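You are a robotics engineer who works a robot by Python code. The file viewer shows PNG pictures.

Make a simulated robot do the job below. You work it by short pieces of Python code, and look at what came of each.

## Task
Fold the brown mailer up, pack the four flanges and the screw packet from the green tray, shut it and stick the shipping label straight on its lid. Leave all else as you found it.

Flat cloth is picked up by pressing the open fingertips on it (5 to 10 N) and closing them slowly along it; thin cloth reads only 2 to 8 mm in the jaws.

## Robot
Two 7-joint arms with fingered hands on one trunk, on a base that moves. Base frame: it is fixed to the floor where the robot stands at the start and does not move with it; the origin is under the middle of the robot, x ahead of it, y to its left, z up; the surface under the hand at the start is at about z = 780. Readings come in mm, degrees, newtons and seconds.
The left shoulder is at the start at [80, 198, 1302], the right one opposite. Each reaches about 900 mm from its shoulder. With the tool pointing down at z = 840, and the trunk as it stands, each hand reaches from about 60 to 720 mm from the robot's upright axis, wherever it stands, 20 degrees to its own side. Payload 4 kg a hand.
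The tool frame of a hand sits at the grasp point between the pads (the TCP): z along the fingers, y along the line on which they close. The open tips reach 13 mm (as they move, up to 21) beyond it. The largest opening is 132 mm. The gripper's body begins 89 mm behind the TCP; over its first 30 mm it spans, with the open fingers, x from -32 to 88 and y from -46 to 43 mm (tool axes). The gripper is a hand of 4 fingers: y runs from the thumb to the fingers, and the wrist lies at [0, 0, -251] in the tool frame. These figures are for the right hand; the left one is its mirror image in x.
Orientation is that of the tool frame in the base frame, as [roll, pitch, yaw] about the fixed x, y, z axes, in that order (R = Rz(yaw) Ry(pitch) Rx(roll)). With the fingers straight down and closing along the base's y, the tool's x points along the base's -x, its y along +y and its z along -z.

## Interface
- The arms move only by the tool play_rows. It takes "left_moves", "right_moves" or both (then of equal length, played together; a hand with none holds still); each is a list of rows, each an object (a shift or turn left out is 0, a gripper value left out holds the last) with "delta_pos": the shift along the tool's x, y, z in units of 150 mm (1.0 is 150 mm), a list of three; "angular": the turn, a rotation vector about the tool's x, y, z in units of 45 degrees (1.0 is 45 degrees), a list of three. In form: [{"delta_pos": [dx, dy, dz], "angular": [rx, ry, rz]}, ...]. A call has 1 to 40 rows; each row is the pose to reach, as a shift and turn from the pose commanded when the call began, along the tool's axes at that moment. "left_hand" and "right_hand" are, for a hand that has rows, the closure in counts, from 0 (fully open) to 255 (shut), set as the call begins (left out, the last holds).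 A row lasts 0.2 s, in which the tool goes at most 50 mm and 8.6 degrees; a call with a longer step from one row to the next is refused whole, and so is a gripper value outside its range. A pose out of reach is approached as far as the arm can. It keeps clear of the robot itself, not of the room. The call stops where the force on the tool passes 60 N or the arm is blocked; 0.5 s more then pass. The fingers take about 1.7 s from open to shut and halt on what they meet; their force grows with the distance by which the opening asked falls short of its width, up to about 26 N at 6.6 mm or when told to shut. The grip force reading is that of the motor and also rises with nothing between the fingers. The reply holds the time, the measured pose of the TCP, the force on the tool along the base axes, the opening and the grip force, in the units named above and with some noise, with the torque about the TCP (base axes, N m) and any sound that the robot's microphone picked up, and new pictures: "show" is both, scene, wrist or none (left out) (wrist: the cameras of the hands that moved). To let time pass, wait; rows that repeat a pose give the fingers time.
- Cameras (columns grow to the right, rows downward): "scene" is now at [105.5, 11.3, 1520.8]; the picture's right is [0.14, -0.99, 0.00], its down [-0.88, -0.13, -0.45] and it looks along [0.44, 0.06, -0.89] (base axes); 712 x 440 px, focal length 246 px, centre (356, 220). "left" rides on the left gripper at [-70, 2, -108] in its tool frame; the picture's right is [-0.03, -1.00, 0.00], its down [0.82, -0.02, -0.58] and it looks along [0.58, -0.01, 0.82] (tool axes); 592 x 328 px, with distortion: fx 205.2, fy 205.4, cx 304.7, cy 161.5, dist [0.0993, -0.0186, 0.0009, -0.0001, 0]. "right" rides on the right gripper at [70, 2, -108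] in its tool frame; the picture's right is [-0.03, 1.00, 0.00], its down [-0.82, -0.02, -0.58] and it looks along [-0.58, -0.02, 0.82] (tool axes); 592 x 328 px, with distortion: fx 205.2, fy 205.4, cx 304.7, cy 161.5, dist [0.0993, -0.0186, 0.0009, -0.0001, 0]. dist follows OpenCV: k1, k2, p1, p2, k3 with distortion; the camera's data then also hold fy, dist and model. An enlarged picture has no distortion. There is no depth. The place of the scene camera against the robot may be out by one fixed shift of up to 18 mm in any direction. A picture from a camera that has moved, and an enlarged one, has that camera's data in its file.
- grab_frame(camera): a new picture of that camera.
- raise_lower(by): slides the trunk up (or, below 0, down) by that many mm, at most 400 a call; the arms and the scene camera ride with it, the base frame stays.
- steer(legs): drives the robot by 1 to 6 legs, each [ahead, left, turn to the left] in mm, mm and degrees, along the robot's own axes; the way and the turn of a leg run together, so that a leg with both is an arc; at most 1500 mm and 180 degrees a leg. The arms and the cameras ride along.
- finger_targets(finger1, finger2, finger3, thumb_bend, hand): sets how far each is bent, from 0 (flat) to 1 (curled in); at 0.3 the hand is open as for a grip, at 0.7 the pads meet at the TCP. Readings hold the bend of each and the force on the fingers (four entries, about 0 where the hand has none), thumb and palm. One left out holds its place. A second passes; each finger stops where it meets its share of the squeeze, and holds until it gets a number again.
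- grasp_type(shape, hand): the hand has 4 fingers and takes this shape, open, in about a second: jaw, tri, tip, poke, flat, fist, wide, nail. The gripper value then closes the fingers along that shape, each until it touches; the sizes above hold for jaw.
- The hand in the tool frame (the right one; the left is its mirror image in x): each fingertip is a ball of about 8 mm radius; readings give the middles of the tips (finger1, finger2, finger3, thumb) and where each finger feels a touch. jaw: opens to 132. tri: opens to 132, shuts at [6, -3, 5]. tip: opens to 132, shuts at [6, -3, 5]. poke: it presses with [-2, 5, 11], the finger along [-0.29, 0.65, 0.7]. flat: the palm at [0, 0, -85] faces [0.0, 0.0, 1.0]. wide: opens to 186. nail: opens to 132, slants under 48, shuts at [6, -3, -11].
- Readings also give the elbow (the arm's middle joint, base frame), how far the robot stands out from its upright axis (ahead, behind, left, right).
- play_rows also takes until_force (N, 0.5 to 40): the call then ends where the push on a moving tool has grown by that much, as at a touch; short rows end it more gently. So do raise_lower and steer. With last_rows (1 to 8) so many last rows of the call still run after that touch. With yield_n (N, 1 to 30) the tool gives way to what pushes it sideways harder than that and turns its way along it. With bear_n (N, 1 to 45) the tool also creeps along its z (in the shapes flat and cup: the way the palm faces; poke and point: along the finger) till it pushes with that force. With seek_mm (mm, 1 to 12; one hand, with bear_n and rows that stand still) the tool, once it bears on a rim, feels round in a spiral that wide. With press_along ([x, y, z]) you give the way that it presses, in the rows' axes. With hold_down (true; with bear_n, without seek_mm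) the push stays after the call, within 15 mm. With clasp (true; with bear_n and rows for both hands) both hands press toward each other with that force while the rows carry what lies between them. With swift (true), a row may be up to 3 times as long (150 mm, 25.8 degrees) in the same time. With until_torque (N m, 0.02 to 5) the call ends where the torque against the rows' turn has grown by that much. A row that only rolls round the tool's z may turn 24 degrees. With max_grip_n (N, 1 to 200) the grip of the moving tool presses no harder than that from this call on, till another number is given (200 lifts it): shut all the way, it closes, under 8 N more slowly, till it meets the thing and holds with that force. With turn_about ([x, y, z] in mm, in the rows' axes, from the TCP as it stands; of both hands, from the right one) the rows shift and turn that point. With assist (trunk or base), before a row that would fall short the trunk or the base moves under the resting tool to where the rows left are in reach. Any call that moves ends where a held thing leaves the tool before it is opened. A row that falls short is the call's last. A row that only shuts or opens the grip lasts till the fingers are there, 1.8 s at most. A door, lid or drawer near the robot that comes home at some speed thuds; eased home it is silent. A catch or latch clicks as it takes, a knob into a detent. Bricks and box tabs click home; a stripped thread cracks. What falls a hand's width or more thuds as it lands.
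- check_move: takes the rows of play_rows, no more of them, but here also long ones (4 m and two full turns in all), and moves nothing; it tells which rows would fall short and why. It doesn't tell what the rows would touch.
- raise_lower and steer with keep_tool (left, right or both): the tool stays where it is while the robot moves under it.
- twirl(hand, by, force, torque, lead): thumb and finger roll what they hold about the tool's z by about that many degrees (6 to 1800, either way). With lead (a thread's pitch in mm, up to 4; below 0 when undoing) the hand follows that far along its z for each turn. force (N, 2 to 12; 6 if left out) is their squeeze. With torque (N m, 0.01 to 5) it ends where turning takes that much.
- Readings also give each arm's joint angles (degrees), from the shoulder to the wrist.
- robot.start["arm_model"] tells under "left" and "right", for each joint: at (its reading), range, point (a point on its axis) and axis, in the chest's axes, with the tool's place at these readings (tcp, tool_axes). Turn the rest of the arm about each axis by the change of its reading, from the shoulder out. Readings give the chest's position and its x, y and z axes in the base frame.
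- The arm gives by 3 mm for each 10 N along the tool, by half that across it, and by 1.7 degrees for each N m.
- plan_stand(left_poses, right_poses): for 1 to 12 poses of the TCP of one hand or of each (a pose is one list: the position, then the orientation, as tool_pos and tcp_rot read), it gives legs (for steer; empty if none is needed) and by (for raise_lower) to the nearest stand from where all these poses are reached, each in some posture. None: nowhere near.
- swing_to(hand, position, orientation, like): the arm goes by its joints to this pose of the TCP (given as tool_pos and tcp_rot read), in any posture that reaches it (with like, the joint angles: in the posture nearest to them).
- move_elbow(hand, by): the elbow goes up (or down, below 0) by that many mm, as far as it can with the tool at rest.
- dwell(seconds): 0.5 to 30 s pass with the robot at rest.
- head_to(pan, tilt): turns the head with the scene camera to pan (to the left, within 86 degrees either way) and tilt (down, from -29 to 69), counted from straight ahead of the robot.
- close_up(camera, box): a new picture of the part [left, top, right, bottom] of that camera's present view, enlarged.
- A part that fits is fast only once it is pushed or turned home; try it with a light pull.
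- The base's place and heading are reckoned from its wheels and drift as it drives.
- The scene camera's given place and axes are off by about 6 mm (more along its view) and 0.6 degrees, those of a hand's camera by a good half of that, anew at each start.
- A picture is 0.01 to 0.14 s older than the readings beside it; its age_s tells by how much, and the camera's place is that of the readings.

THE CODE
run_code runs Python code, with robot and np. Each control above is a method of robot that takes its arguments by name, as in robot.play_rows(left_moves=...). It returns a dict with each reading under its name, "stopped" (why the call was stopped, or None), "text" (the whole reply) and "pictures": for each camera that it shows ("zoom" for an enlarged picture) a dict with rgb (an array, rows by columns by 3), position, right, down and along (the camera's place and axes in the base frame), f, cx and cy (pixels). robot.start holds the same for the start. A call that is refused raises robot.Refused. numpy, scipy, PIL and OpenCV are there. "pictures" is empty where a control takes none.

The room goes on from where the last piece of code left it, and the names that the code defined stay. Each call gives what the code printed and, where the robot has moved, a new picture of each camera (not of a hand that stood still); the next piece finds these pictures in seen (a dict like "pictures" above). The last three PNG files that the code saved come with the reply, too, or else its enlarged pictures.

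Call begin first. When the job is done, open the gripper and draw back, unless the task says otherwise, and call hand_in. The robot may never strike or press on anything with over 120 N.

Request:
begin()

```text
The code runs in /workdir/runs/start0.
time: 0.0
left_tool_pos: [425.9, 575.4, 976.4]
left_tcp_rot: [180.0, -0.2, -180.0]
left_ft_force: [0.2, -0.2, -0.2]
left_wrist_torque: [0.02, 0.0, -0.01]
left_grip_width: 132.0
left_finger_force: 0.1
left_shape: jaw
left_bend: [0.3, 0.3, 0.3, 0.3]
left_finger forces: [0.1, 0.0, 0.1, 0.1, 0.0, 0.0]
left_fingertips: [[-19.0, 74.1, 5.5], [18.4, 74.6, 5.1], [18.3, -74.5, 5.0], [-17.9, -73.9, 4.8]]
left_joint angles: [47.7, 14.3, 68.2, 28.6, 57.5, -144.6, 99.8]
left_elbow: [221.7, 355.0, 1151.3]
right_tool_pos: [392.4, -443.6, 952.1]
right_tcp_rot: [-179.9, 0.1, 180.0]
right_ft_force: [-0.3, 0.1, -0.4]
right_wrist_torque: [0.0, 0.0, 0.01]
right_grip_width: 131.7
right_finger_force: 0.2
right_shape: jaw
right_bend: [0.3, 0.3, 0.3, 0.3]
right_finger forces: [0.0, 0.0, 0.1, 0.0, 0.0, 0.0]
right_fingertips: [[18.0, 74.3, 5.1], [-18.1, 74.4, 5.0], [-18.6, -74.1, 5.1], [17.9, -74.5, 4.4]]
right_joint angles: [38.4, -20.2, 82.6, 54.6, 109.9, 159.5, -18.5]
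right_elbow: [166.0, -265.1, 1100.0]
trunk travel left (down, up): [-711.0, 129.0]
robot x, y, heading: [-2.0, -1.5, 0.2]
stands out: [520.0, 275.0, 659.0, 526.0]
chest position: [3.4, 1.3, 1302.4]
chest axes: [[1.0, 0.0, -0.0018], [0.0, 1.0, -0.0005], [0.0018, 0.0005, 1.0]]
head pan, tilt: [8.2, 63.3]
at 0 s; pictures: scene, right, left
```

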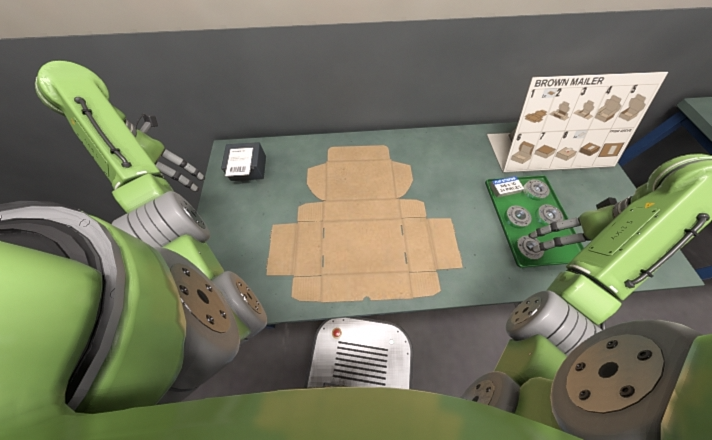

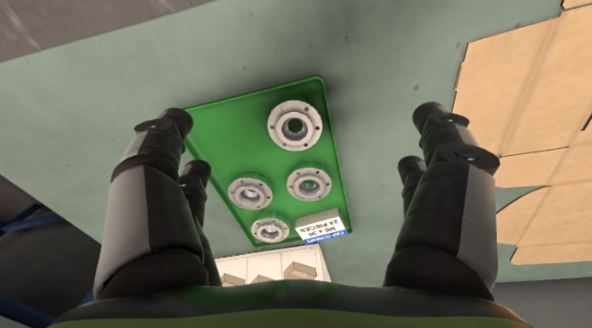

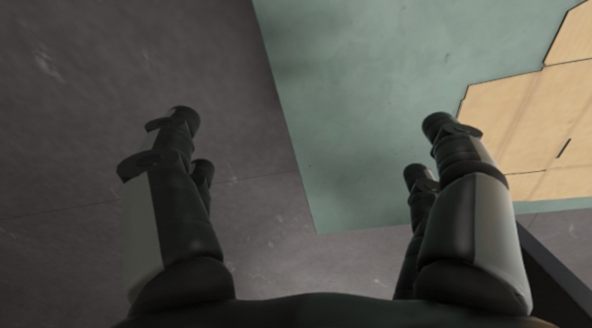

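```python
from PIL import Image
import json
print(robot.start.keys())
print(robot.start['arm_model'])
def save(p,name,scale=1):
    im=Image.fromarray(p['rgb'])
    if scale!=1: im=im.resize((int(im.width*scale),int(im.height*scale)),Image.LANCZOS)
    im.save(name)
r=robot.close_up(camera='scene',box=[495,60,675,180]); card=r['pictures']['zoom']; print(r['text']); print(card['rgb'].shape); save(card,'card.png')
r=robot.close_up(camera='scene',box=[235,135,495,315]); blank=r['pictures']['zoom']; save(blank,'blank.png')
r=robot.close_up(camera='scene',box=[460,160,600,280]); tray=r['pictures']['zoom']; save(tray,'tray.png')
print({k:v for k,v in blank.items() if k!='rgb'})
```

```text
dict_keys(['stopped', 'text', 'time', 'left_tool_pos', 'left_tcp_rot', 'left_ft_force', 'left_wrist_torque', 'left_grip_width', 'left_finger_force', 'left_shape', 'left_bend', 'left_finger forces', 'left_fingertips', 'left_joint angles', 'left_elbow', 'right_tool_pos', 'right_tcp_rot', 'right_ft_force', 'right_wrist_torque', 'right_grip_width', 'right_finger_force', 'right_shape', 'right_bend', 'right_finger forces', 'right_fingertips', 'right_joint angles', 'right_elbow', 'trunk travel left (down, up)', 'robot x, y, heading', 'stands out', 'chest position', 'chest axes', 'head pan, tilt', 'pictures', 'arm_model'])
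{'left': {'at': [47.67, 14.35, 68.23, 28.62, 57.46, -144.56, 99.77], 'range': [[-107.0, 107.0], [-66.0, 124.0], [-26.0, 95.0], [2.0, 147.0], [-164.0, 164.0], [-164.0, 164.0], [-172.0, 172.0]], 'point': [[77.4, 196.8, 100.4], [77.6, 196.8, 0.4], [105.9, 227.7, -162.2], [221.2, 354.2, -147.9], [291.3, 431.2, -146.0], [421.4, 574.1, -70.7], [421.6, 574.2, -140.7]], 'axis': [[-0.0018, -0.0005, 1.0], [0.7393, -0.6734, 0.001], [0.7393, -0.6734, 0.001], [0.7393, -0.6734, 0.001], [-0.6272, -0.6891, -0.3631], [-0.1483, -0.8538, 0.499], [-0.0028, -0.0009, 1.0]], 'slides': [False, False, False, False, False, False, False], 'tcp': [422.1, 574.4, -322.1], 'tool_axes': [[-1.0, 0.0, -0.0028], [0.0, 1.0, 0.0009], [0.0028, 0.0009, -1.0]]}, 'right': {'at': [38.44, -20.24, 82.57, 54.6, 109.93, 159.48, -18.53], 'range': [[-107.0, 107.0], [-66.0, 124.0], [-26.0, 95.0], [2.0, 147.0], [-164.0, 164.0], [-164.0, 164.0], [-172.0, 172.0]], 'point': [[77.4, -198.3, 100.2], [77.6, -198.2, 0.2], [32.4, -162.0, -157.5], [162.1, -264.9, -203.4], [243.0, -329.1, -191.1], [387.7, -444.2, -97.0], [387.9, -444.2, -167.0]], 'axis': [[0.0018, 0.0005, -1.0], [-0.6217, -0.7832, -0.0016], [-0.6217, -0.7832, -0.0016], [-0.6217, -0.7832, -0.0016], [0.6975, -0.5546, 0.4538], [0.8224, -0.275, -0.4979], [0.0028, 0.0004, -1.0]], 'slides': [False, False, False, False, False, False, False], 'tcp': [388.4, -444.1, -348.3], 'tool_axes': [[-1.0, 0.0, -0.0028], [0.0, 1.0, 0.0004], [0.0028, 0.0004, -1.0]]}}
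3.67 times; it has an f, cx and cy of its own
(440, 712, 3)
{'position': array([ 105.5,   11.3, 1520.8]), 'right': array([ 1.429e-01, -9.897e-01,  3.000e-04]), 'down': array([-0.8847, -0.1279, -0.4482]), 'along': array([ 0.4436,  0.0638, -0.8939]), 'f': 602.6, 'cx': 334.0, 'cy': 207.8, 'age_s': 0.04}
at 0 s; pictures: card.png, blank.png, tray.png
```

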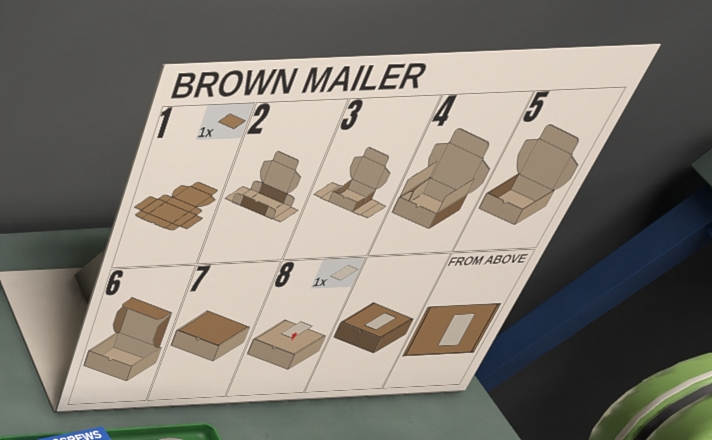

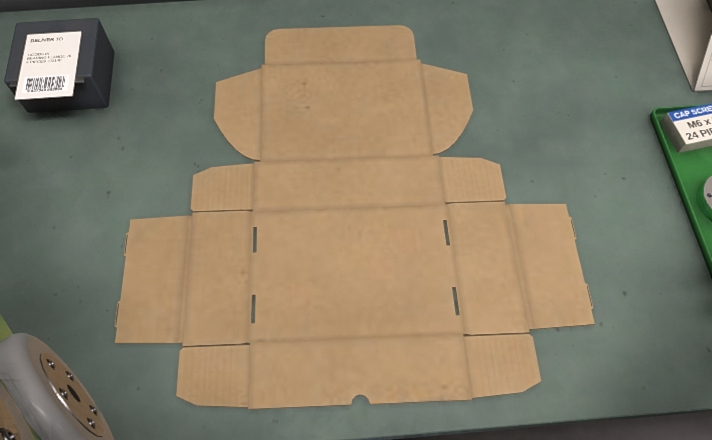

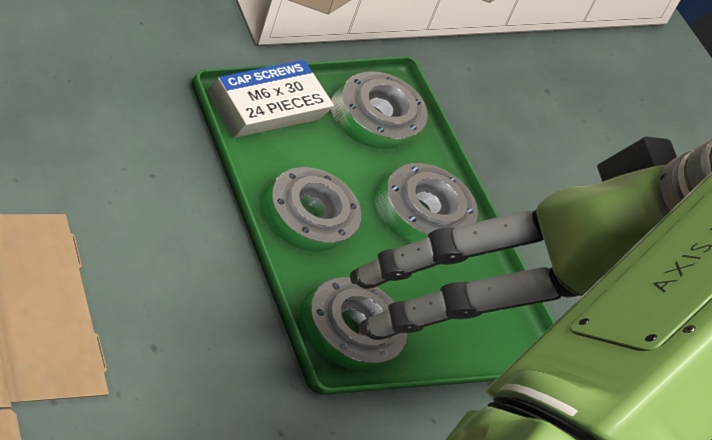

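```python
r=robot.close_up(camera='scene',box=[515,82,590,128]); save(r['pictures']['zoom'],'c1.png',1.6)
r=robot.close_up(camera='scene',box=[580,80,655,126]); save(r['pictures']['zoom'],'c2.png',1.6)
r=robot.close_up(camera='scene',box=[505,122,640,172]); save(r['pictures']['zoom'],'c3.png',2)
```

```text
at 0 s; pictures: c1.png, c2.png, c3.png
```

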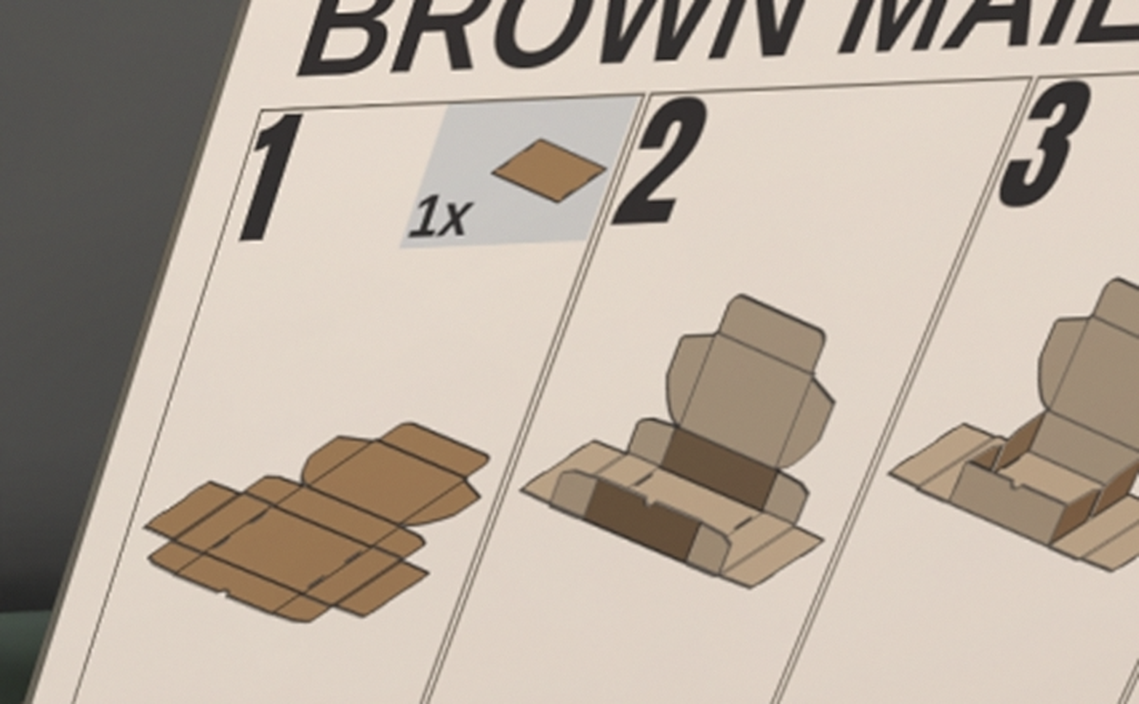

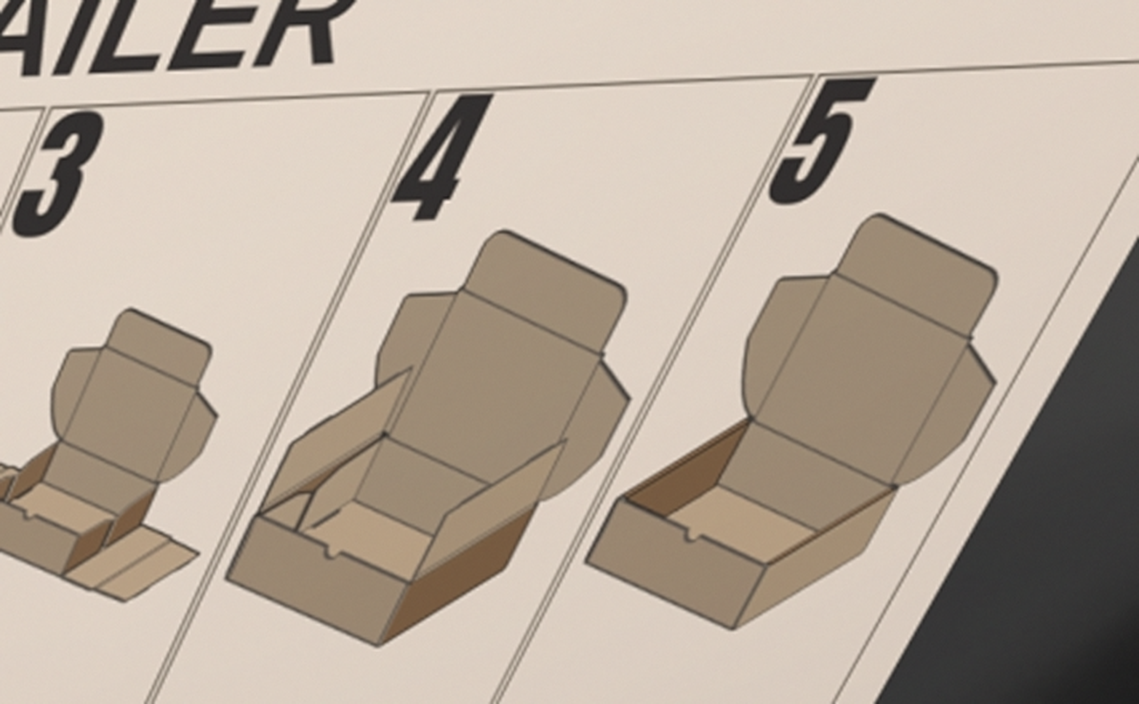

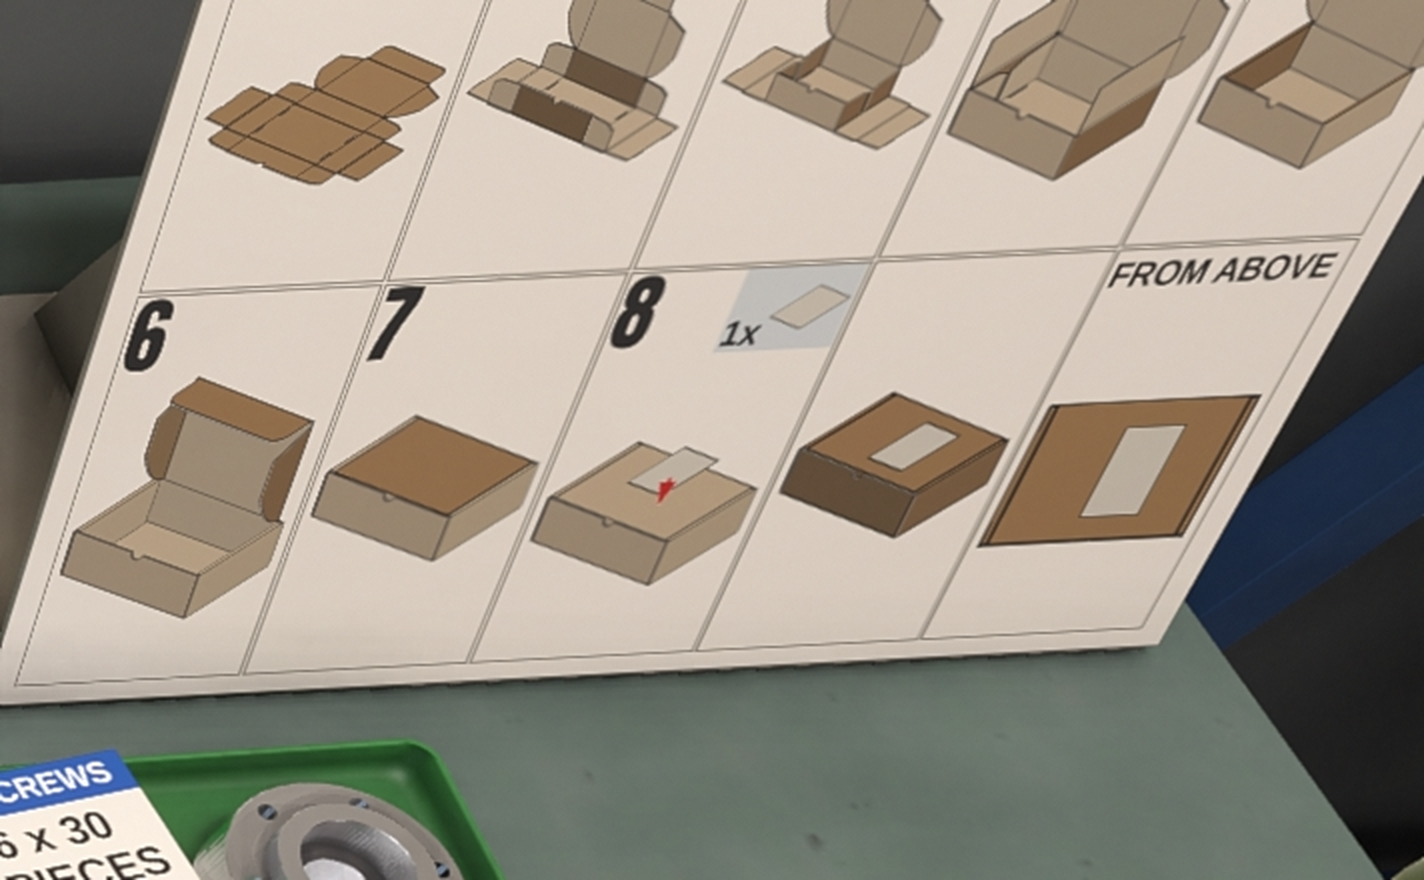

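```python
import cv2, time
from scipy.spatial.transform import Rotation as Rot
from PIL import ImageDraw
np.set_printoptions(precision=1,suppress=True,linewidth=160)
def proj(p,P):
    P=np.atleast_2d(np.array(P,float))-p['position']
    x=P@p['right']; y=P@p['down']; z=P@p['along']
    z=np.where(z<1,np.nan,z)
    x=x/z;y=y/z
    if p.get('dist') is not None:
        k1,k2,p1,p2,k3=p['dist']; r2=x*x+y*y
        bad=r2>3.2
        g=1+k1*r2+k2*r2*r2+k3*r2**3
        x,y=x*g+2*p1*x*y+p2*(r2+2*x*x), y*g+p1*(r2+2*y*y)+2*p2*x*y
        x=np.where(bad,np.nan,x)
    return np.stack([p['cx']+p['f']*x,p['cy']+p.get('fy',p['f'])*y],1)
def ray(p,u,v):
    if p.get('dist') is not None:
        K=np.array([[p['f'],0,p['cx']],[0,p.get('fy',p['f']),p['cy']],[0,0,1]])
        x,y=cv2.undistortPoints(np.array([[[u,v]]],float),K,np.array(p['dist'],float))[0,0]
    else: x,y=(u-p['cx'])/p['f'],(v-p['cy'])/p['f']
    d=p['along']+x*p['right']+y*p['down']; return d/np.linalg.norm(d)
def hit(p,u,v,z):
    d=ray(p,u,v); return p['position']+d*(z-p['position'][2])/d[2]
def tri(obs):
    A=np.zeros((3,3));b=np.zeros(3)
    for p,u,v in obs:
        d=ray(p,u,v);M=np.eye(3)-np.outer(d,d);A+=M;b+=M@p['position']
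    X=np.linalg.solve(A,b)
    return X,[float(np.linalg.norm(np.cross(X-p['position'],ray(p,u,v)))) for p,u,v in obs]
def ortho(p,z,xr,yr,s,name,grid=50):
    xs=np.arange(xr[1],xr[0],-1/s); ys=np.arange(yr[1],yr[0],-1/s)
    X,Y=np.meshgrid(xs,ys,indexing='ij')
    uv=np.nan_to_num(proj(p,np.stack([X.ravel(),Y.ravel(),np.full(X.size,z)],1)),nan=-99).astype(np.float32).reshape(X.shape+(2,))
    im=Image.fromarray(cv2.remap(p['rgb'],uv[...,0],uv[...,1],cv2.INTER_CUBIC))
    d=ImageDraw.Draw(im,'RGBA')
    if grid:
      for x in range(int(np.ceil(xr[0]/grid))*grid,xr[1],grid):
        d.line([(0,(xr[1]-x)*s),(im.width,(xr[1]-x)*s)],fill=(0,255,255,70)); d.text((2,(xr[1]-x)*s-11),str(x),fill=(255,255,0))
      for y in range(int(np.ceil(yr[0]/grid))*grid,yr[1],grid):
        d.line([((yr[1]-y)*s,0),((yr[1]-y)*s,im.height)],fill=(0,255,255,70)); d.text(((yr[1]-y)*s+2,2),str(y),fill=(255,255,0))
    im.save(name); return im
ortho(blank,783,(200,800),(-300,380),2,'o1.png')
ortho(robot.start['pictures']['scene'],780,(100,950),(-900,650),0.9,'o2.png',100)
r=robot.close_up(camera='scene',box=[205,130,285,190]); lab=r['pictures']['zoom']; save(lab,'lab.png',1.3)
print(robot.start['pictures']['right'].keys())
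```

```text
dict_keys(['position', 'right', 'down', 'along', 'f', 'cx', 'cy', 'fy', 'dist', 'model', 'age_s', 'rgb'])
at 0 s; pictures: o1.png, o2.png, lab.png
```

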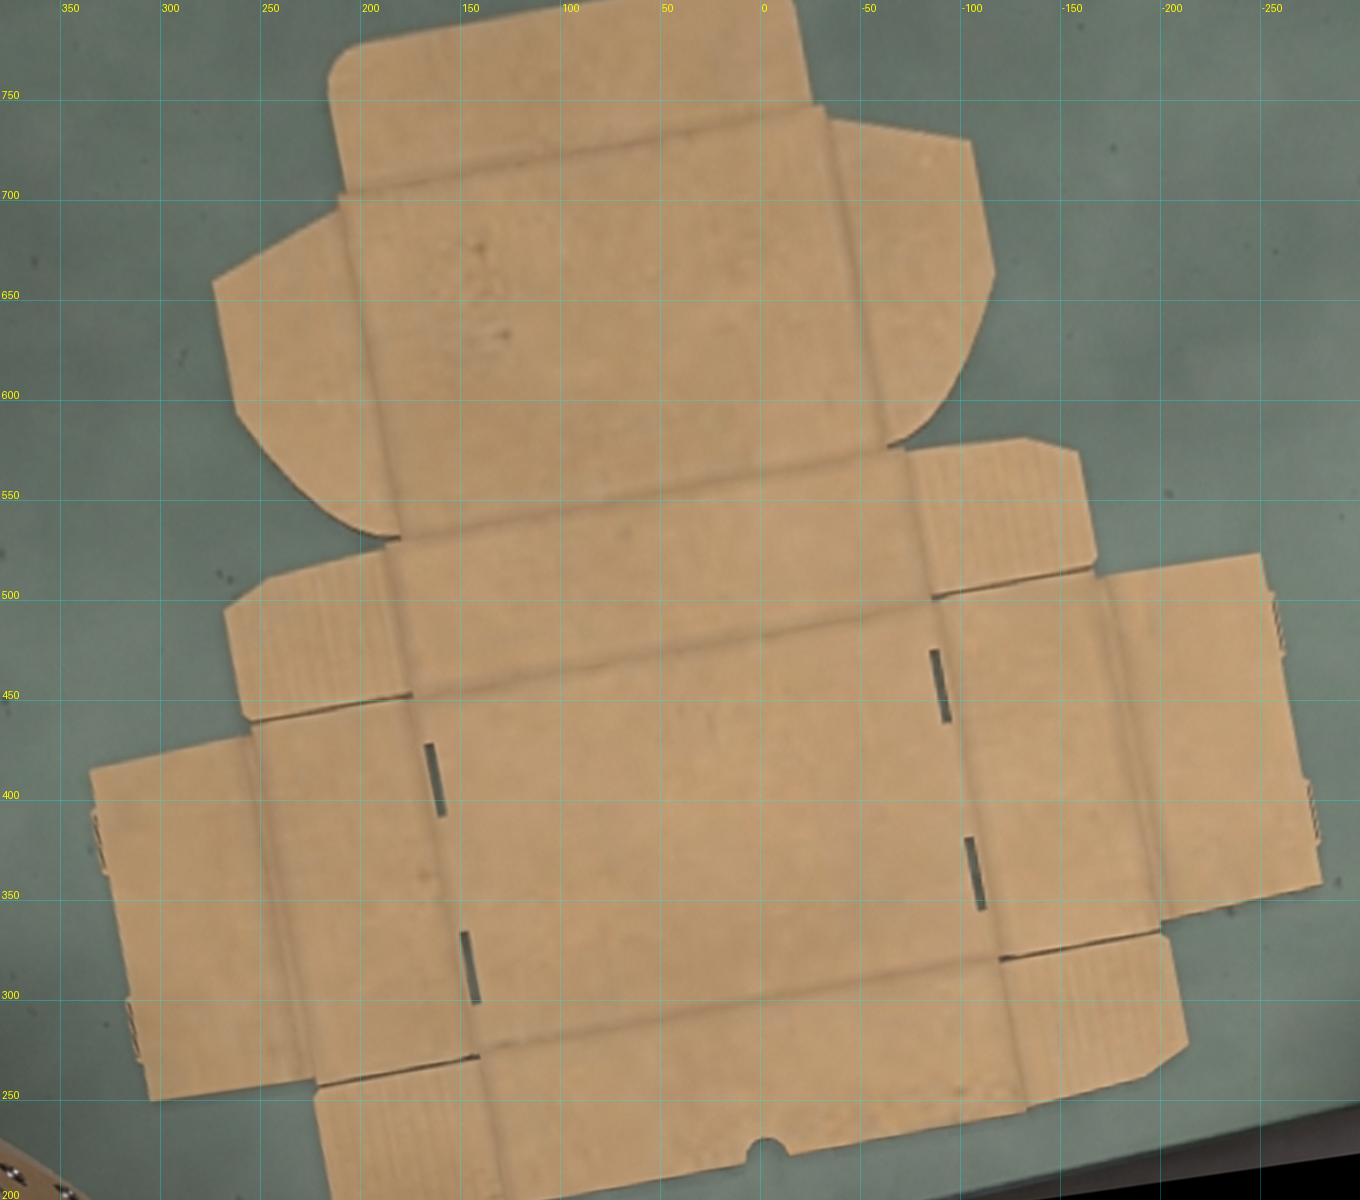

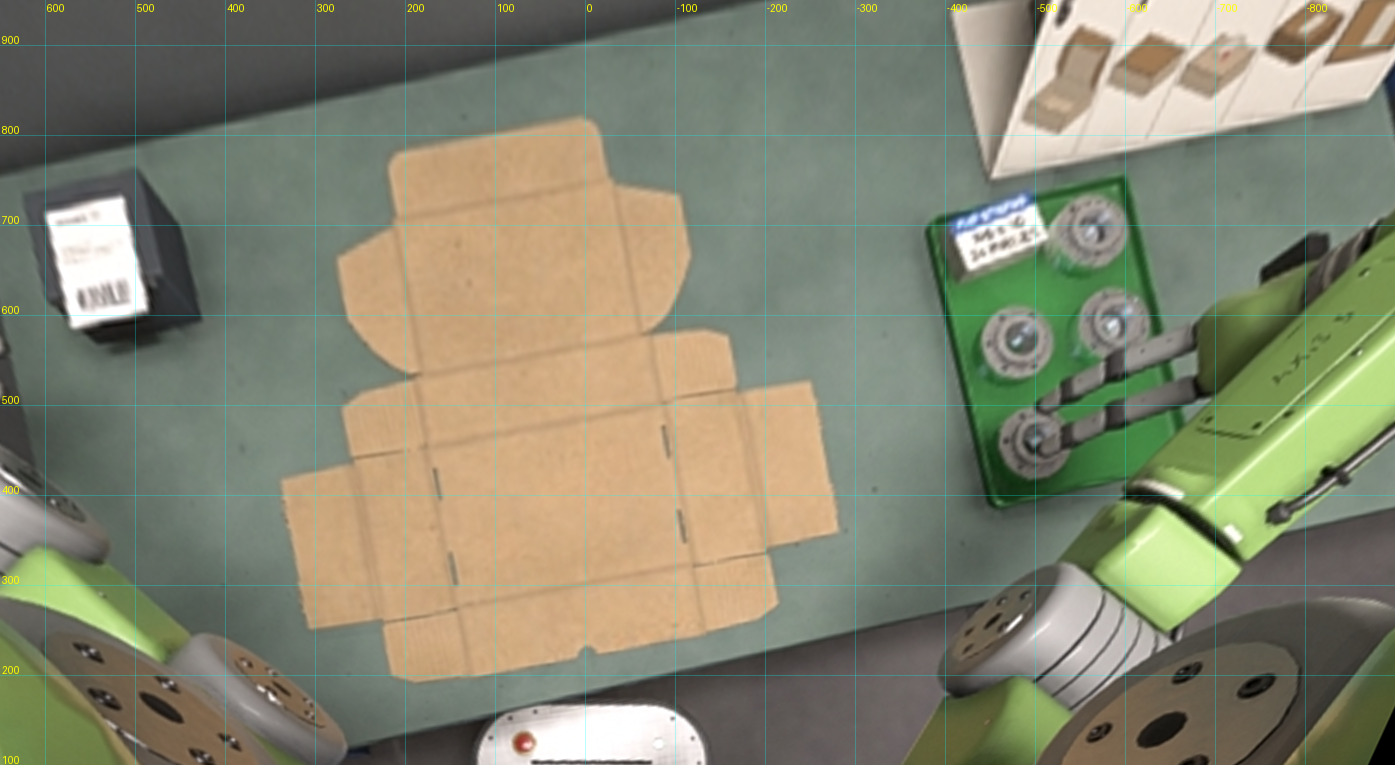

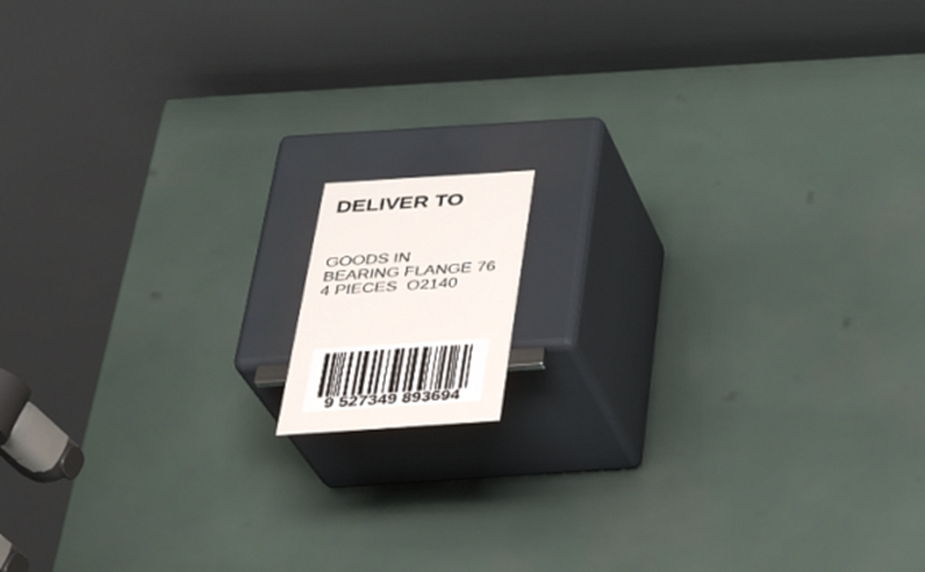

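```python
S=robot.start
CMD={}
def meas(h,s=None):
    s=s or S
    return np.array(s[h+'_tool_pos'],float),Rot.from_euler('xyz',s[h+'_tcp_rot'],degrees=True).as_matrix()
def resync(hs=('left','right')):
    for h in hs: CMD[h]=meas(h)
resync()
def upd(r):
    global S
    S={**S,**r}
    return r
def rpy(R): return Rot.from_matrix(R).as_euler('xyz',degrees=True)
def Rax(ax,deg): 
    ax=np.array(ax,float); return Rot.from_rotvec(ax/np.linalg.norm(ax)*np.radians(deg)).as_matrix()
def mk_rows(p0,R0,poses):
    return [{'delta_pos':(R0.T@(p-p0)/150).tolist(),'angular':(np.degrees(Rot.from_matrix(R0.T@R).as_rotvec())/45).tolist()} for p,R in poses]
def nsteps(a,b,step,astep):
    return max(1,int(np.ceil(max(np.linalg.norm(b[0]-a[0])/step,np.degrees(Rot.from_matrix(a[1].T@b[1]).magnitude())/astep)-1e-6)))
def lerp(a,b,t):
    return a[0]+(b[0]-a[0])*t, a[1]@Rot.from_rotvec(Rot.from_matrix(a[1].T@b[1]).as_rotvec()*t).as_matrix()
def fmt(x): return np.round(np.array(x,float),1).tolist()
for sh in ['poke','flat','fist','wide','nail','tip','tri','jaw']:
    r=upd(robot.grasp_type(shape=sh,hand='right'))
    print(sh,r['right_bend'],r['right_fingertips'],r['right_grip_width'])
for b in [0,0.15,0.3,0.45,0.6,0.7]:
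    r=upd(robot.finger_targets(finger1=b,finger2=b,finger3=b,thumb_bend=b,hand='right'))
    print(b,r['right_bend'],r['right_fingertips'])
for b in [0.8,0.9,1.0]:
    r=upd(robot.finger_targets(finger1=b,finger2=b,finger3=0.3,thumb_bend=0.3,hand='right'))
    print(b,r['right_bend'],r['right_fingertips'])
r=upd(robot.grasp_type(shape='jaw',hand='right'))
print(r['text'])
```

```text
poke [0.8, 0.8, 0.8, 0.32] [[18.0, 9.9, -30.5], [-17.5, 9.9, -30.6], [-17.7, -9.9, -31.0], [2.0, 2.2, 5.7]] 0.0
flat [0.58, 0.64, 0.64, 0.74] [[18.0, 20.9, 15.0], [-18.5, 10.4, 14.1], [-19.0, -9.9, 13.4], [8.5, 24.9, -0.8]] 0.0
fist [0.84, 0.69, 0.71, 0.9] [[18.4, -21.9, -7.7], [-18.2, 6.2, 9.2], [-17.5, -1.8, 7.8], [8.8, 10.9, -6.7]] 0.0
wide [0.24, 0.28, 0.32, 0.0] [[17.6, 80.5, 2.9], [-17.5, 76.3, 4.0], [-18.3, -71.6, 5.2], [16.6, -94.1, -7.7]] 148.3
nail [0.29, 0.29, 0.29, 0.16] [[18.4, 74.0, 5.3], [-17.3, 74.8, 4.5], [-18.5, -76.1, 4.6], [18.8, -75.3, 5.6]] 132.1
tip [0.3, 0.3, 0.3, 0.29] [[17.6, 73.9, 5.4], [-17.7, 73.2, 5.3], [-18.7, -73.9, 4.7], [19.4, -74.2, 5.1]] 132.1
tri [0.3, 0.3, 0.3, 0.29] [[17.6, 73.9, 5.4], [-17.7, 73.2, 5.3], [-18.7, -73.9, 4.7], [19.4, -74.2, 5.1]] 132.1
jaw [0.3, 0.3, 0.3, 0.29] [[17.6, 73.9, 5.4], [-17.7, 73.2, 5.3], [-18.7, -73.9, 4.7], [19.4, -74.2, 5.1]] 132.1
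0 [0.0, 0.0, 0.0, 0.0] [[18.1, 104.3, -13.1], [-17.2, 102.8, -13.4], [-18.4, -103.1, -12.6], [19.9, -99.1, -10.8]]
0.15 [0.15, 0.15, 0.15, 0.13] [[17.9, 89.9, -3.1], [-18.3, 90.2, -2.1], [-18.7, -89.8, -3.0], [18.7, -90.4, -2.8]]
0.3 [0.3, 0.3, 0.3, 0.29] [[17.9, 74.0, 4.4], [-17.9, 74.1, 6.0], [-18.3, -74.6, 4.8], [19.6, -73.7, 4.8]]
0.45 [0.41, 0.42, 0.4, 0.37] [[17.7, 55.1, 6.7], [-18.2, 54.0, 5.9], [-17.7, -57.1, 5.5], [19.1, -57.2, 6.2]]
0.6 [0.6, 0.6, 0.6, 0.6] [[18.3, 24.5, 5.3], [-18.0, 24.4, 5.8], [-17.5, -24.8, 6.1], [19.1, -24.9, 5.5]]
0.7 [0.7, 0.7, 0.7, 0.7] [[18.0, 8.5, 5.0], [-17.6, 9.7, 4.6], [-17.8, -8.6, 5.3], [18.4, -8.1, 5.9]]
0.8 [0.8, 0.8, 0.41, 0.36] [[17.5, -8.1, -7.9], [-17.9, -8.6, -9.5], [-18.4, -55.3, 9.1], [19.6, -63.9, 8.5]]
0.9 [0.9, 0.9, 0.3, 0.3] [[18.2, -18.2, -25.5], [-17.7, -17.4, -24.5], [-17.6, -72.7, 5.9], [19.5, -75.0, 4.5]]
1.0 [0.99, 0.99, 0.3, 0.26] [[18.7, -21.8, -42.0], [-18.1, -21.3, -42.4], [-18.8, -74.1, 6.0], [18.6, -74.0, 5.2]]
time: 19.0
left_tool_pos: [425.9, 575.9, 976.5]
left_tcp_rot: [180.0, -0.2, -180.0]
left_ft_force: [-0.4, 0.1, 0.4]
left_wrist_torque: [-0.02, -0.01, -0.01]
left_grip_width: 132.0
left_finger_force: 0.1
left_shape: jaw
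left_bend: [0.3, 0.3, 0.3, 0.3]
left_finger forces: [0.0, 0.0, 0.1, 0.1, 0.0, 0.1]
left_fingertips: [[-19.0, 74.1, 5.5], [18.4, 74.6, 5.1], [18.3, -74.5, 5.0], [-17.9, -73.9, 4.8]]
left_joint angles: [47.7, 14.6, 68.1, 28.5, 57.4, -144.6, 99.8]
left_elbow: [224.1, 353.6, 1155.9]
right_tool_pos: [391.5, -444.1, 953.1]
right_tcp_rot: [-179.8, 0.0, 180.0]
right_ft_force: [0.1, 0.3, -0.2]
right_wrist_torque: [0.0, 0.01, -0.03]
right_grip_width: 128.8
right_finger_force: 0.1
right_shape: jaw
right_bend: [0.31, 0.31, 0.3, 0.31]
right_finger forces: [0.1, 0.0, 0.0, 0.0, 0.0, 0.0]
right_fingertips: [[18.5, 71.9, 6.6], [-17.6, 72.2, 5.8], [-17.9, -73.7, 5.2], [19.0, -73.4, 4.7]]
right_joint angles: [38.5, -20.4, 82.8, 54.5, 109.8, 159.5, -18.7]
right_elbow: [166.0, -265.1, 1100.0]
trunk travel left (down, up): [-711.0, 129.0]
robot x, y, heading: [-2.0, -1.5, 0.2]
stands out: [521.0, 275.0, 659.0, 527.0]
chest position: [3.4, 1.3, 1302.4]
chest axes: [[1.0, 0.0, -0.0018], [0.0, 1.0, -0.0005], [0.0018, 0.0005, 1.0]]
head pan, tilt: [8.2, 63.3]
at 19 s; pictures: scene, right
```

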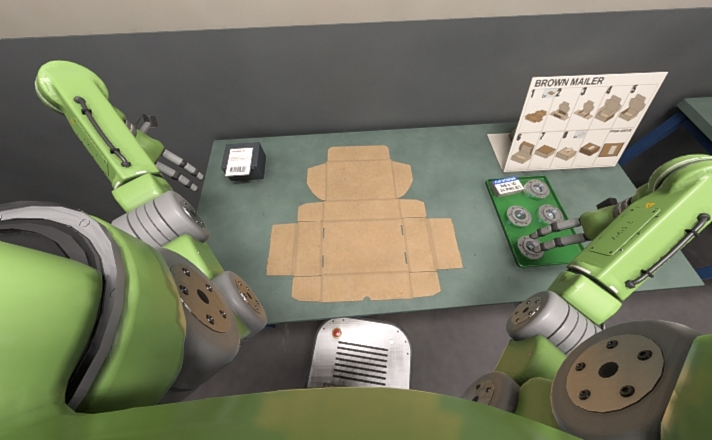

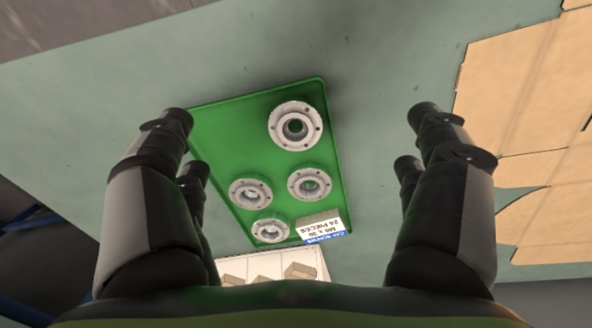

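```python
def rep(hs=('left','right'),tips=False):
    for h in hs:
        p,R=meas(h)
        s=f"{h}: box {fmt(W2B(p))} F {fmt(BR.T@np.array(S[h+'_ft_force']))} z {np.round(BR.T@R[:,2],2).tolist()} y {np.round(BR.T@R[:,1],2).tolist()} w {S[h+'_grip_width']} ff {S[h+'_finger forces']}"
        print(s)
        if tips: print('   tips',[fmt(W2B(p+R@np.array(t))) for t in S[h+'_fingertips']], 'J',S[h+'_joint angles'],'elb',fmt(W2B(S[h+'_elbow'])))
BO=np.array([386.5,27.7,780.]); BA=10.5
BR=Rax([0,0,1],BA)
def setbox(o,a):
    global BO,BA,BR
    BO=np.array(o,float);BA=a;BR=Rax([0,0,1],a)
def B2W(p): return BO+np.array(p,float)@BR.T
def W2B(p): return (np.array(p,float)-BO)@BR
r=upd(robot.steer(legs=[[-40,-48,10.3]])); resync()
print(r['text'])
r=upd(robot.head_to(pan=0,tilt=60))
sc=r['pictures']['scene']
def orthoB(p,z,xr,yr,s,name,grid=50):
    xs=np.arange(xr[1],xr[0],-1/s); ys=np.arange(yr[1],yr[0],-1/s)
    X,Y=np.meshgrid(xs,ys,indexing='ij')
    uv=np.nan_to_num(proj(p,B2W(np.stack([X.ravel(),Y.ravel(),np.full(X.size,z)],1))),nan=-99).astype(np.float32).reshape(X.shape+(2,))
    im=Image.fromarray(cv2.remap(p['rgb'],uv[...,0],uv[...,1],cv2.INTER_CUBIC))
    d=ImageDraw.Draw(im,'RGBA')
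    if grid:
      for x in range(int(np.ceil(xr[0]/grid))*grid,xr[1],grid):
        d.line([(0,(xr[1]-x)*s),(im.width,(xr[1]-x)*s)],fill=(0,255,255,60)); d.text((2,(xr[1]-x)*s-11),str(x),fill=(255,255,0))
      for y in range(int(np.ceil(yr[0]/grid))*grid,yr[1],grid):
        d.line([((yr[1]-y)*s,0),((yr[1]-y)*s,im.height)],fill=(0,255,255,60)); d.text(((yr[1]-y)*s+2,2),str(y),fill=(255,255,0))
    if name: im.save(name)
    return im
def zoomB(cam,pts,pad=8):
    p=robot.grab_frame(camera=cam)['pictures'][cam]
    uv=proj(p,B2W(pts)); H,W=p['rgb'].shape[:2]
    box=[max(0,np.nanmin(uv[:,0])-pad),max(0,np.nanmin(uv[:,1])-pad),min(W,np.nanmax(uv[:,0])+pad),min(H,np.nanmax(uv[:,1])+pad)]
    return robot.close_up(camera=cam,box=[int(round(b)) for b in box])['pictures']['zoom']
z=zoomB('scene',[[-220,-330,0],[-220,330,0],[440,330,0],[440,-330,0]])
orthoB(z,3,(-250,450),(-350,350),1.7,'o1.png')
```

```text
time: 20.8
left_tool_pos: [279.9, 589.4, 977.7]
left_tcp_rot: [180.0, -0.1, -169.5]
left_ft_force: [-0.5, 0.3, 0.7]
left_wrist_torque: [0.0, 0.01, -0.01]
left_grip_width: 132.0
left_finger_force: 0.1
left_shape: jaw
left_bend: [0.3, 0.3, 0.3, 0.3]
left_finger forces: [0.1, 0.0, 0.1, 0.0, 0.0, 0.0]
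left_fingertips: [[-19.0, 74.1, 5.5], [18.4, 74.6, 5.1], [18.3, -74.5, 5.0], [-17.9, -73.9, 4.8]]
left_joint angles: [47.6, 14.5, 68.1, 28.5, 57.4, -144.5, 99.8]
left_elbow: [121.8, 336.2, 1153.8]
right_tool_pos: [428.2, -419.4, 952.2]
right_tcp_rot: [179.9, -0.2, -169.8]
right_ft_force: [-0.1, 0.5, -0.2]
right_wrist_torque: [0.0, 0.02, -0.01]
right_grip_width: 131.6
right_finger_force: 0.1
right_shape: jaw
right_bend: [0.3, 0.3, 0.3, 0.3]
right_finger forces: [0.0, 0.1, 0.0, 0.0, 0.0, 0.0]
right_fingertips: [[17.7, 73.2, 6.1], [-17.8, 74.0, 4.5], [-17.9, -73.7, 5.2], [18.2, -74.2, 5.0]]
right_joint angles: [38.5, -20.2, 82.7, 54.4, 109.8, 159.5, -18.6]
right_elbow: [172.6, -282.3, 1100.4]
trunk travel left (down, up): [-711.0, 129.0]
robot x, y, heading: [-37.3, -53.2, 10.5]
stands out: [520.0, 275.0, 658.0, 528.0]
chest position: [-34.4, -51.3, 1300.4]
chest axes: [[0.9837, 0.1797, -0.0011], [-0.1797, 0.9837, 0.0002], [0.0011, 0.0, 1.0]]
head pan, tilt: [8.2, 63.3]
at 22 s; pictures: scene, right, left, o1.png
```

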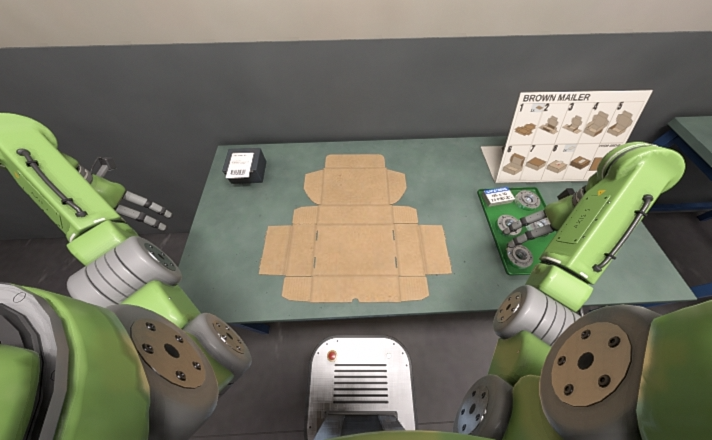

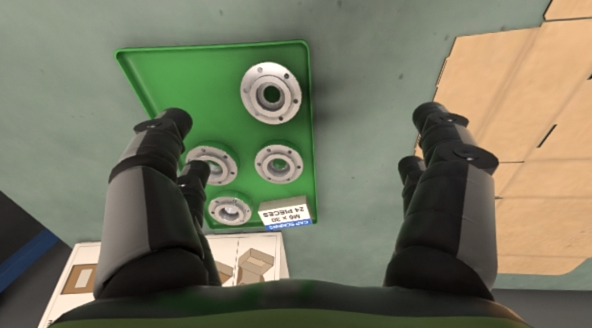

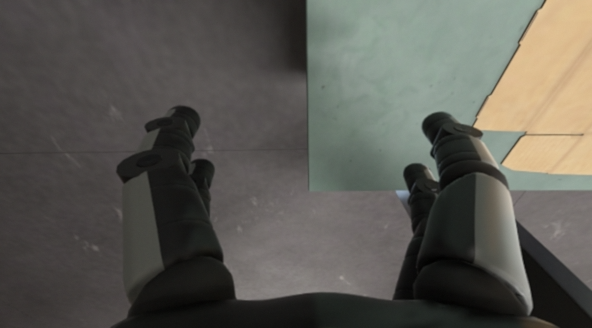

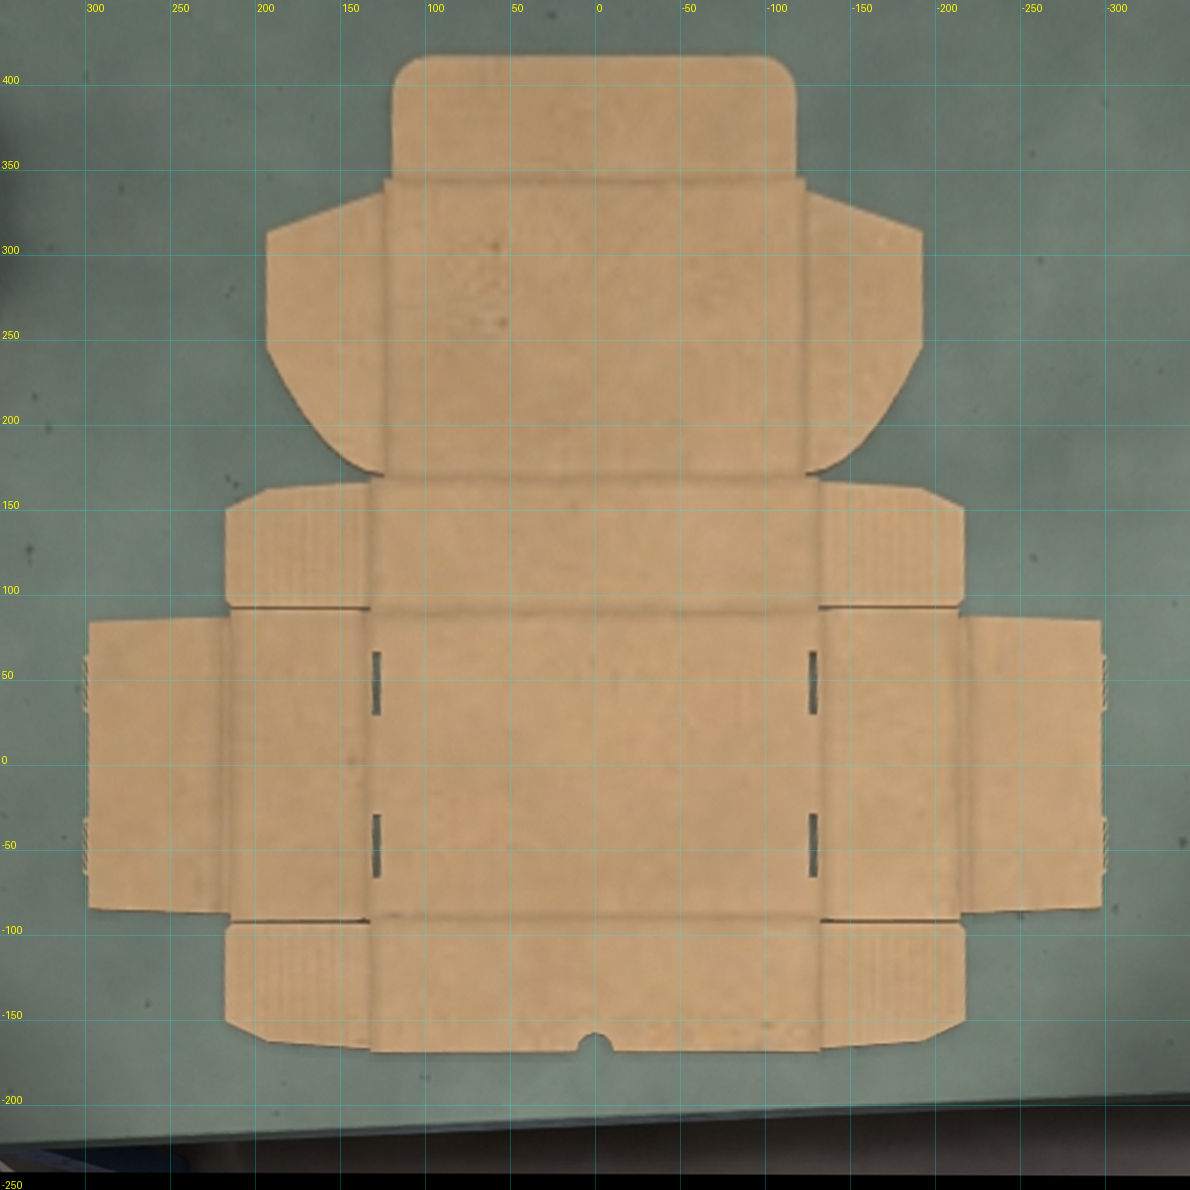

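```python
def OR(z,y):
    z=np.array(z,float);z/=np.linalg.norm(z);y=np.array(y,float);y=y-z*(y@z);y/=np.linalg.norm(y)
    return np.stack([np.cross(y,z),y,z],1)
def PB(p,R): return (B2W(p),BR@R)
def curB(h): 
    p,R=CMD[h]; return W2B(p),BR.T@R
def measB(h):
    p,R=meas(h); return W2B(p),BR.T@R
def tipsB(h):
    p,R=measB(h); return np.array([p+R@np.array(t) for t in S[h+'_fingertips']])
def FB(h): return BR.T@np.array(S[h+'_ft_force'])
def extra(r):
    ls=[l for l in r['text'].split('\n') if not any(l.startswith(k) for k in ('time','left_','right_','trunk','robot x','stands','chest','head pan'))]
    return ' | '.join(ls)
def plan(L,Rr,step,astep):
    W={}
    if L is not None: W['left']=[PB(*w) for w in (L if isinstance(L,list) else [L])]
    if Rr is not None: W['right']=[PB(*w) for w in (Rr if isinstance(Rr,list) else [Rr])]
    n=max(len(v) for v in W.values())
    for h in W: W[h]=[CMD[h]]+W[h]+[W[h][-1]]*(n-len(W[h]))
    out={h:[] for h in W}
    for i in range(n):
        k=max(nsteps(W[h][i],W[h][i+1],step,astep) for h in W)
        for h in W: out[h]+=[lerp(W[h][i],W[h][i+1],(j+1)/k) for j in range(k)]
    return out
def go(L=None,R=None,step=25,astep=6,hold=0,lh=None,rh=None,quiet=False,**kw):
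    out=plan(L,R,step,astep)
    for h in out: out[h]+=[out[h][-1]]*hold
    N=len(next(iter(out.values())))
    for i in range(0,N,40):
        a=dict(kw)
        for h in out: a[h+'_moves']=mk_rows(*CMD[h],out[h][i:i+40])
        if lh is not None: a['left_hand']=int(lh)
        if rh is not None: a['right_hand']=int(rh)
        r=upd(robot.play_rows(**a)); e=extra(r)
        if e or r['stopped']: print('  >>',r['stopped'],'|',e)
        short=False
        for h in out:
            tgt=out[h][min(i+39,N-1)]
            err=np.linalg.norm(meas(h)[0]-tgt[0]); aerr=np.degrees(Rot.from_matrix(meas(h)[1].T@tgt[1]).magnitude())
            if r['stopped'] or 'bear_n' in kw or 'yield_n' in kw or 'short' in e or err>12 or aerr>5:
                CMD[h]=meas(h)
                if not r['stopped'] and 'bear_n' not in kw and (err>5 or aerr>3): print('  !! off',h,round(err,1),round(aerr,1)); short=True
            else: CMD[h]=tgt
        if r['stopped'] or short: break
    if not quiet: rep(list(out))
    return r
def chk(L=None,R=None,step=200,astep=25):
    out=plan(L,R,step,astep)
    r=robot.check_move(**{h+'_moves':mk_rows(*CMD[h],out[h][:40]) for h in out})
    print(r['text'][-900:]); return r
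def rel(h,d,Rw=None):
    p,R=curB(h); return (p+np.array(d,float),R if Rw is None else Rw@R)
DOWN=OR([0,0,-1],[0,1,0])
rep(tips=True)
# right hand: camera on outer side (tool x -> -y), looking toward +y
Rr=OR([0,0,-1],[-1,0,0]); print(Rr)
chk(R=[([0,-350,170],Rr),([0,-340,40],Rr)])
```

```text
left: box [-3.4, 572.8, 197.3] F [0.5, 0.1, -0.2] z [-0.0, 0.0, -1.0] y [-0.0, 1.0, 0.0] w 132.0 ff [0.0, 0.0, 0.0, 0.1, 0.1, 0.0]
   tips [[15.6, 646.9, 191.8], [-21.8, 647.4, 192.2], [-21.7, 498.3, 192.3], [14.5, 498.9, 192.5]] J [47.7, 14.5, 68.2, 28.5, 57.5, -144.6, 99.8] elb [-204.0, 351.6, 373.8]
right: box [-39.6, -445.1, 172.8] F [-0.5, 1.2, 0.2] z [-0.0, 0.0, -1.0] y [0.0, 1.0, -0.0] w 131.6 ff [0.1, 0.1, 0.1, 0.0, 0.0, 0.0]
   tips [[-57.0, -371.9, 166.8], [-21.5, -371.2, 168.2], [-22.0, -518.9, 167.5], [-58.1, -519.3, 167.9]] J [38.5, -20.4, 82.8, 54.5, 109.8, 159.5, -18.7] elb [-266.8, -265.8, 320.4]
[[-0. -1.  0.]
 [-1.  0.  0.]
 [-0.  0. -1.]]
every row is in reach
right fingertips at the last pose, as now bent (base frame): [[380.0, -337.0, 814.0], [373.0, -302.0, 815.0], [519.0, -275.0, 815.0], [526.0, -311.0, 815.0]]
at 22 s; pictures: scene
```

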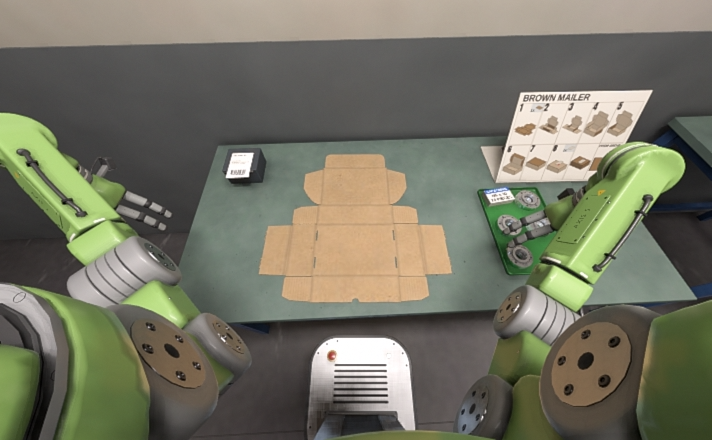

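```python
go(R=[([0,-370,170],Rr),([0,-360,35],Rr)],rh=150,step=35,astep=8)
go(R=([0,-360,0],Rr),step=2,until_force=3)
rep(['right'],True)
r=upd(robot.dwell(seconds=0.6)); rep(['right'],True)
r=robot.close_up(camera='right',box=[200,60,410,200]); save(r['pictures']['zoom'],'a.png',2)
```

```text
>> None | right joints allow a turn about the tool's z of: [250.0, -110.0]
right: box [1.3, -359.7, 34.5] F [0.4, 0.8, -0.7] z [-0.0, 0.0, -1.0] y [-1.0, -0.0, 0.0] w 54.4 ff [0.0, 0.0, 0.0, 0.1, 0.0, 0.1]
  >> stopped in row 13 (right hand): the force on the tool changed by as much as was asked; the commanded pose now lies on the row's line, as far along as the tool got | right joints allow a turn about the tool's z of: [250.0, -110.0] | stopped in row 13 (right hand): the force on the tool changed by as much as was asked; the commanded pose now lies on the row's line, as far along as the tool got
right: box [1.0, -359.2, 13.2] F [0.3, 0.5, 1.3] z [-0.0, 0.0, -1.0] y [-1.0, -0.0, 0.0] w 54.9 ff [0.5, 0.1, 0.2, 0.1, 0.0, 0.1]
right: box [1.0, -359.2, 13.2] F [0.3, 0.5, 1.3] z [-0.0, 0.0, -1.0] y [-1.0, -0.0, 0.0] w 54.9 ff [0.5, 0.1, 0.2, 0.1, 0.0, 0.1]
   tips [[-34.5, -377.3, 8.7], [-34.1, -341.7, 8.2], [34.6, -341.2, 7.7], [36.3, -378.0, 8.1]] J [24.6, -21.9, 64.6, 56.6, 137.3, 123.3, -67.6] elb [-278.0, -231.5, 254.4]
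right: box [0.7, -359.1, 13.2] F [0.3, 0.9, 0.6] z [-0.0, 0.0, -1.0] y [-1.0, -0.0, 0.0] w 55.0 ff [0.5, 0.1, 0.3, 0.1, 0.0, 0.0]
   tips [[-34.8, -377.3, 8.7], [-34.4, -341.7, 8.2], [34.3, -341.2, 7.7], [36.0, -378.0, 8.1]] J [24.6, -21.9, 64.6, 56.7, 137.3, 123.3, -67.6] elb [-278.0, -231.5, 254.4]
at 29 s; pictures: scene, right, a.png
```

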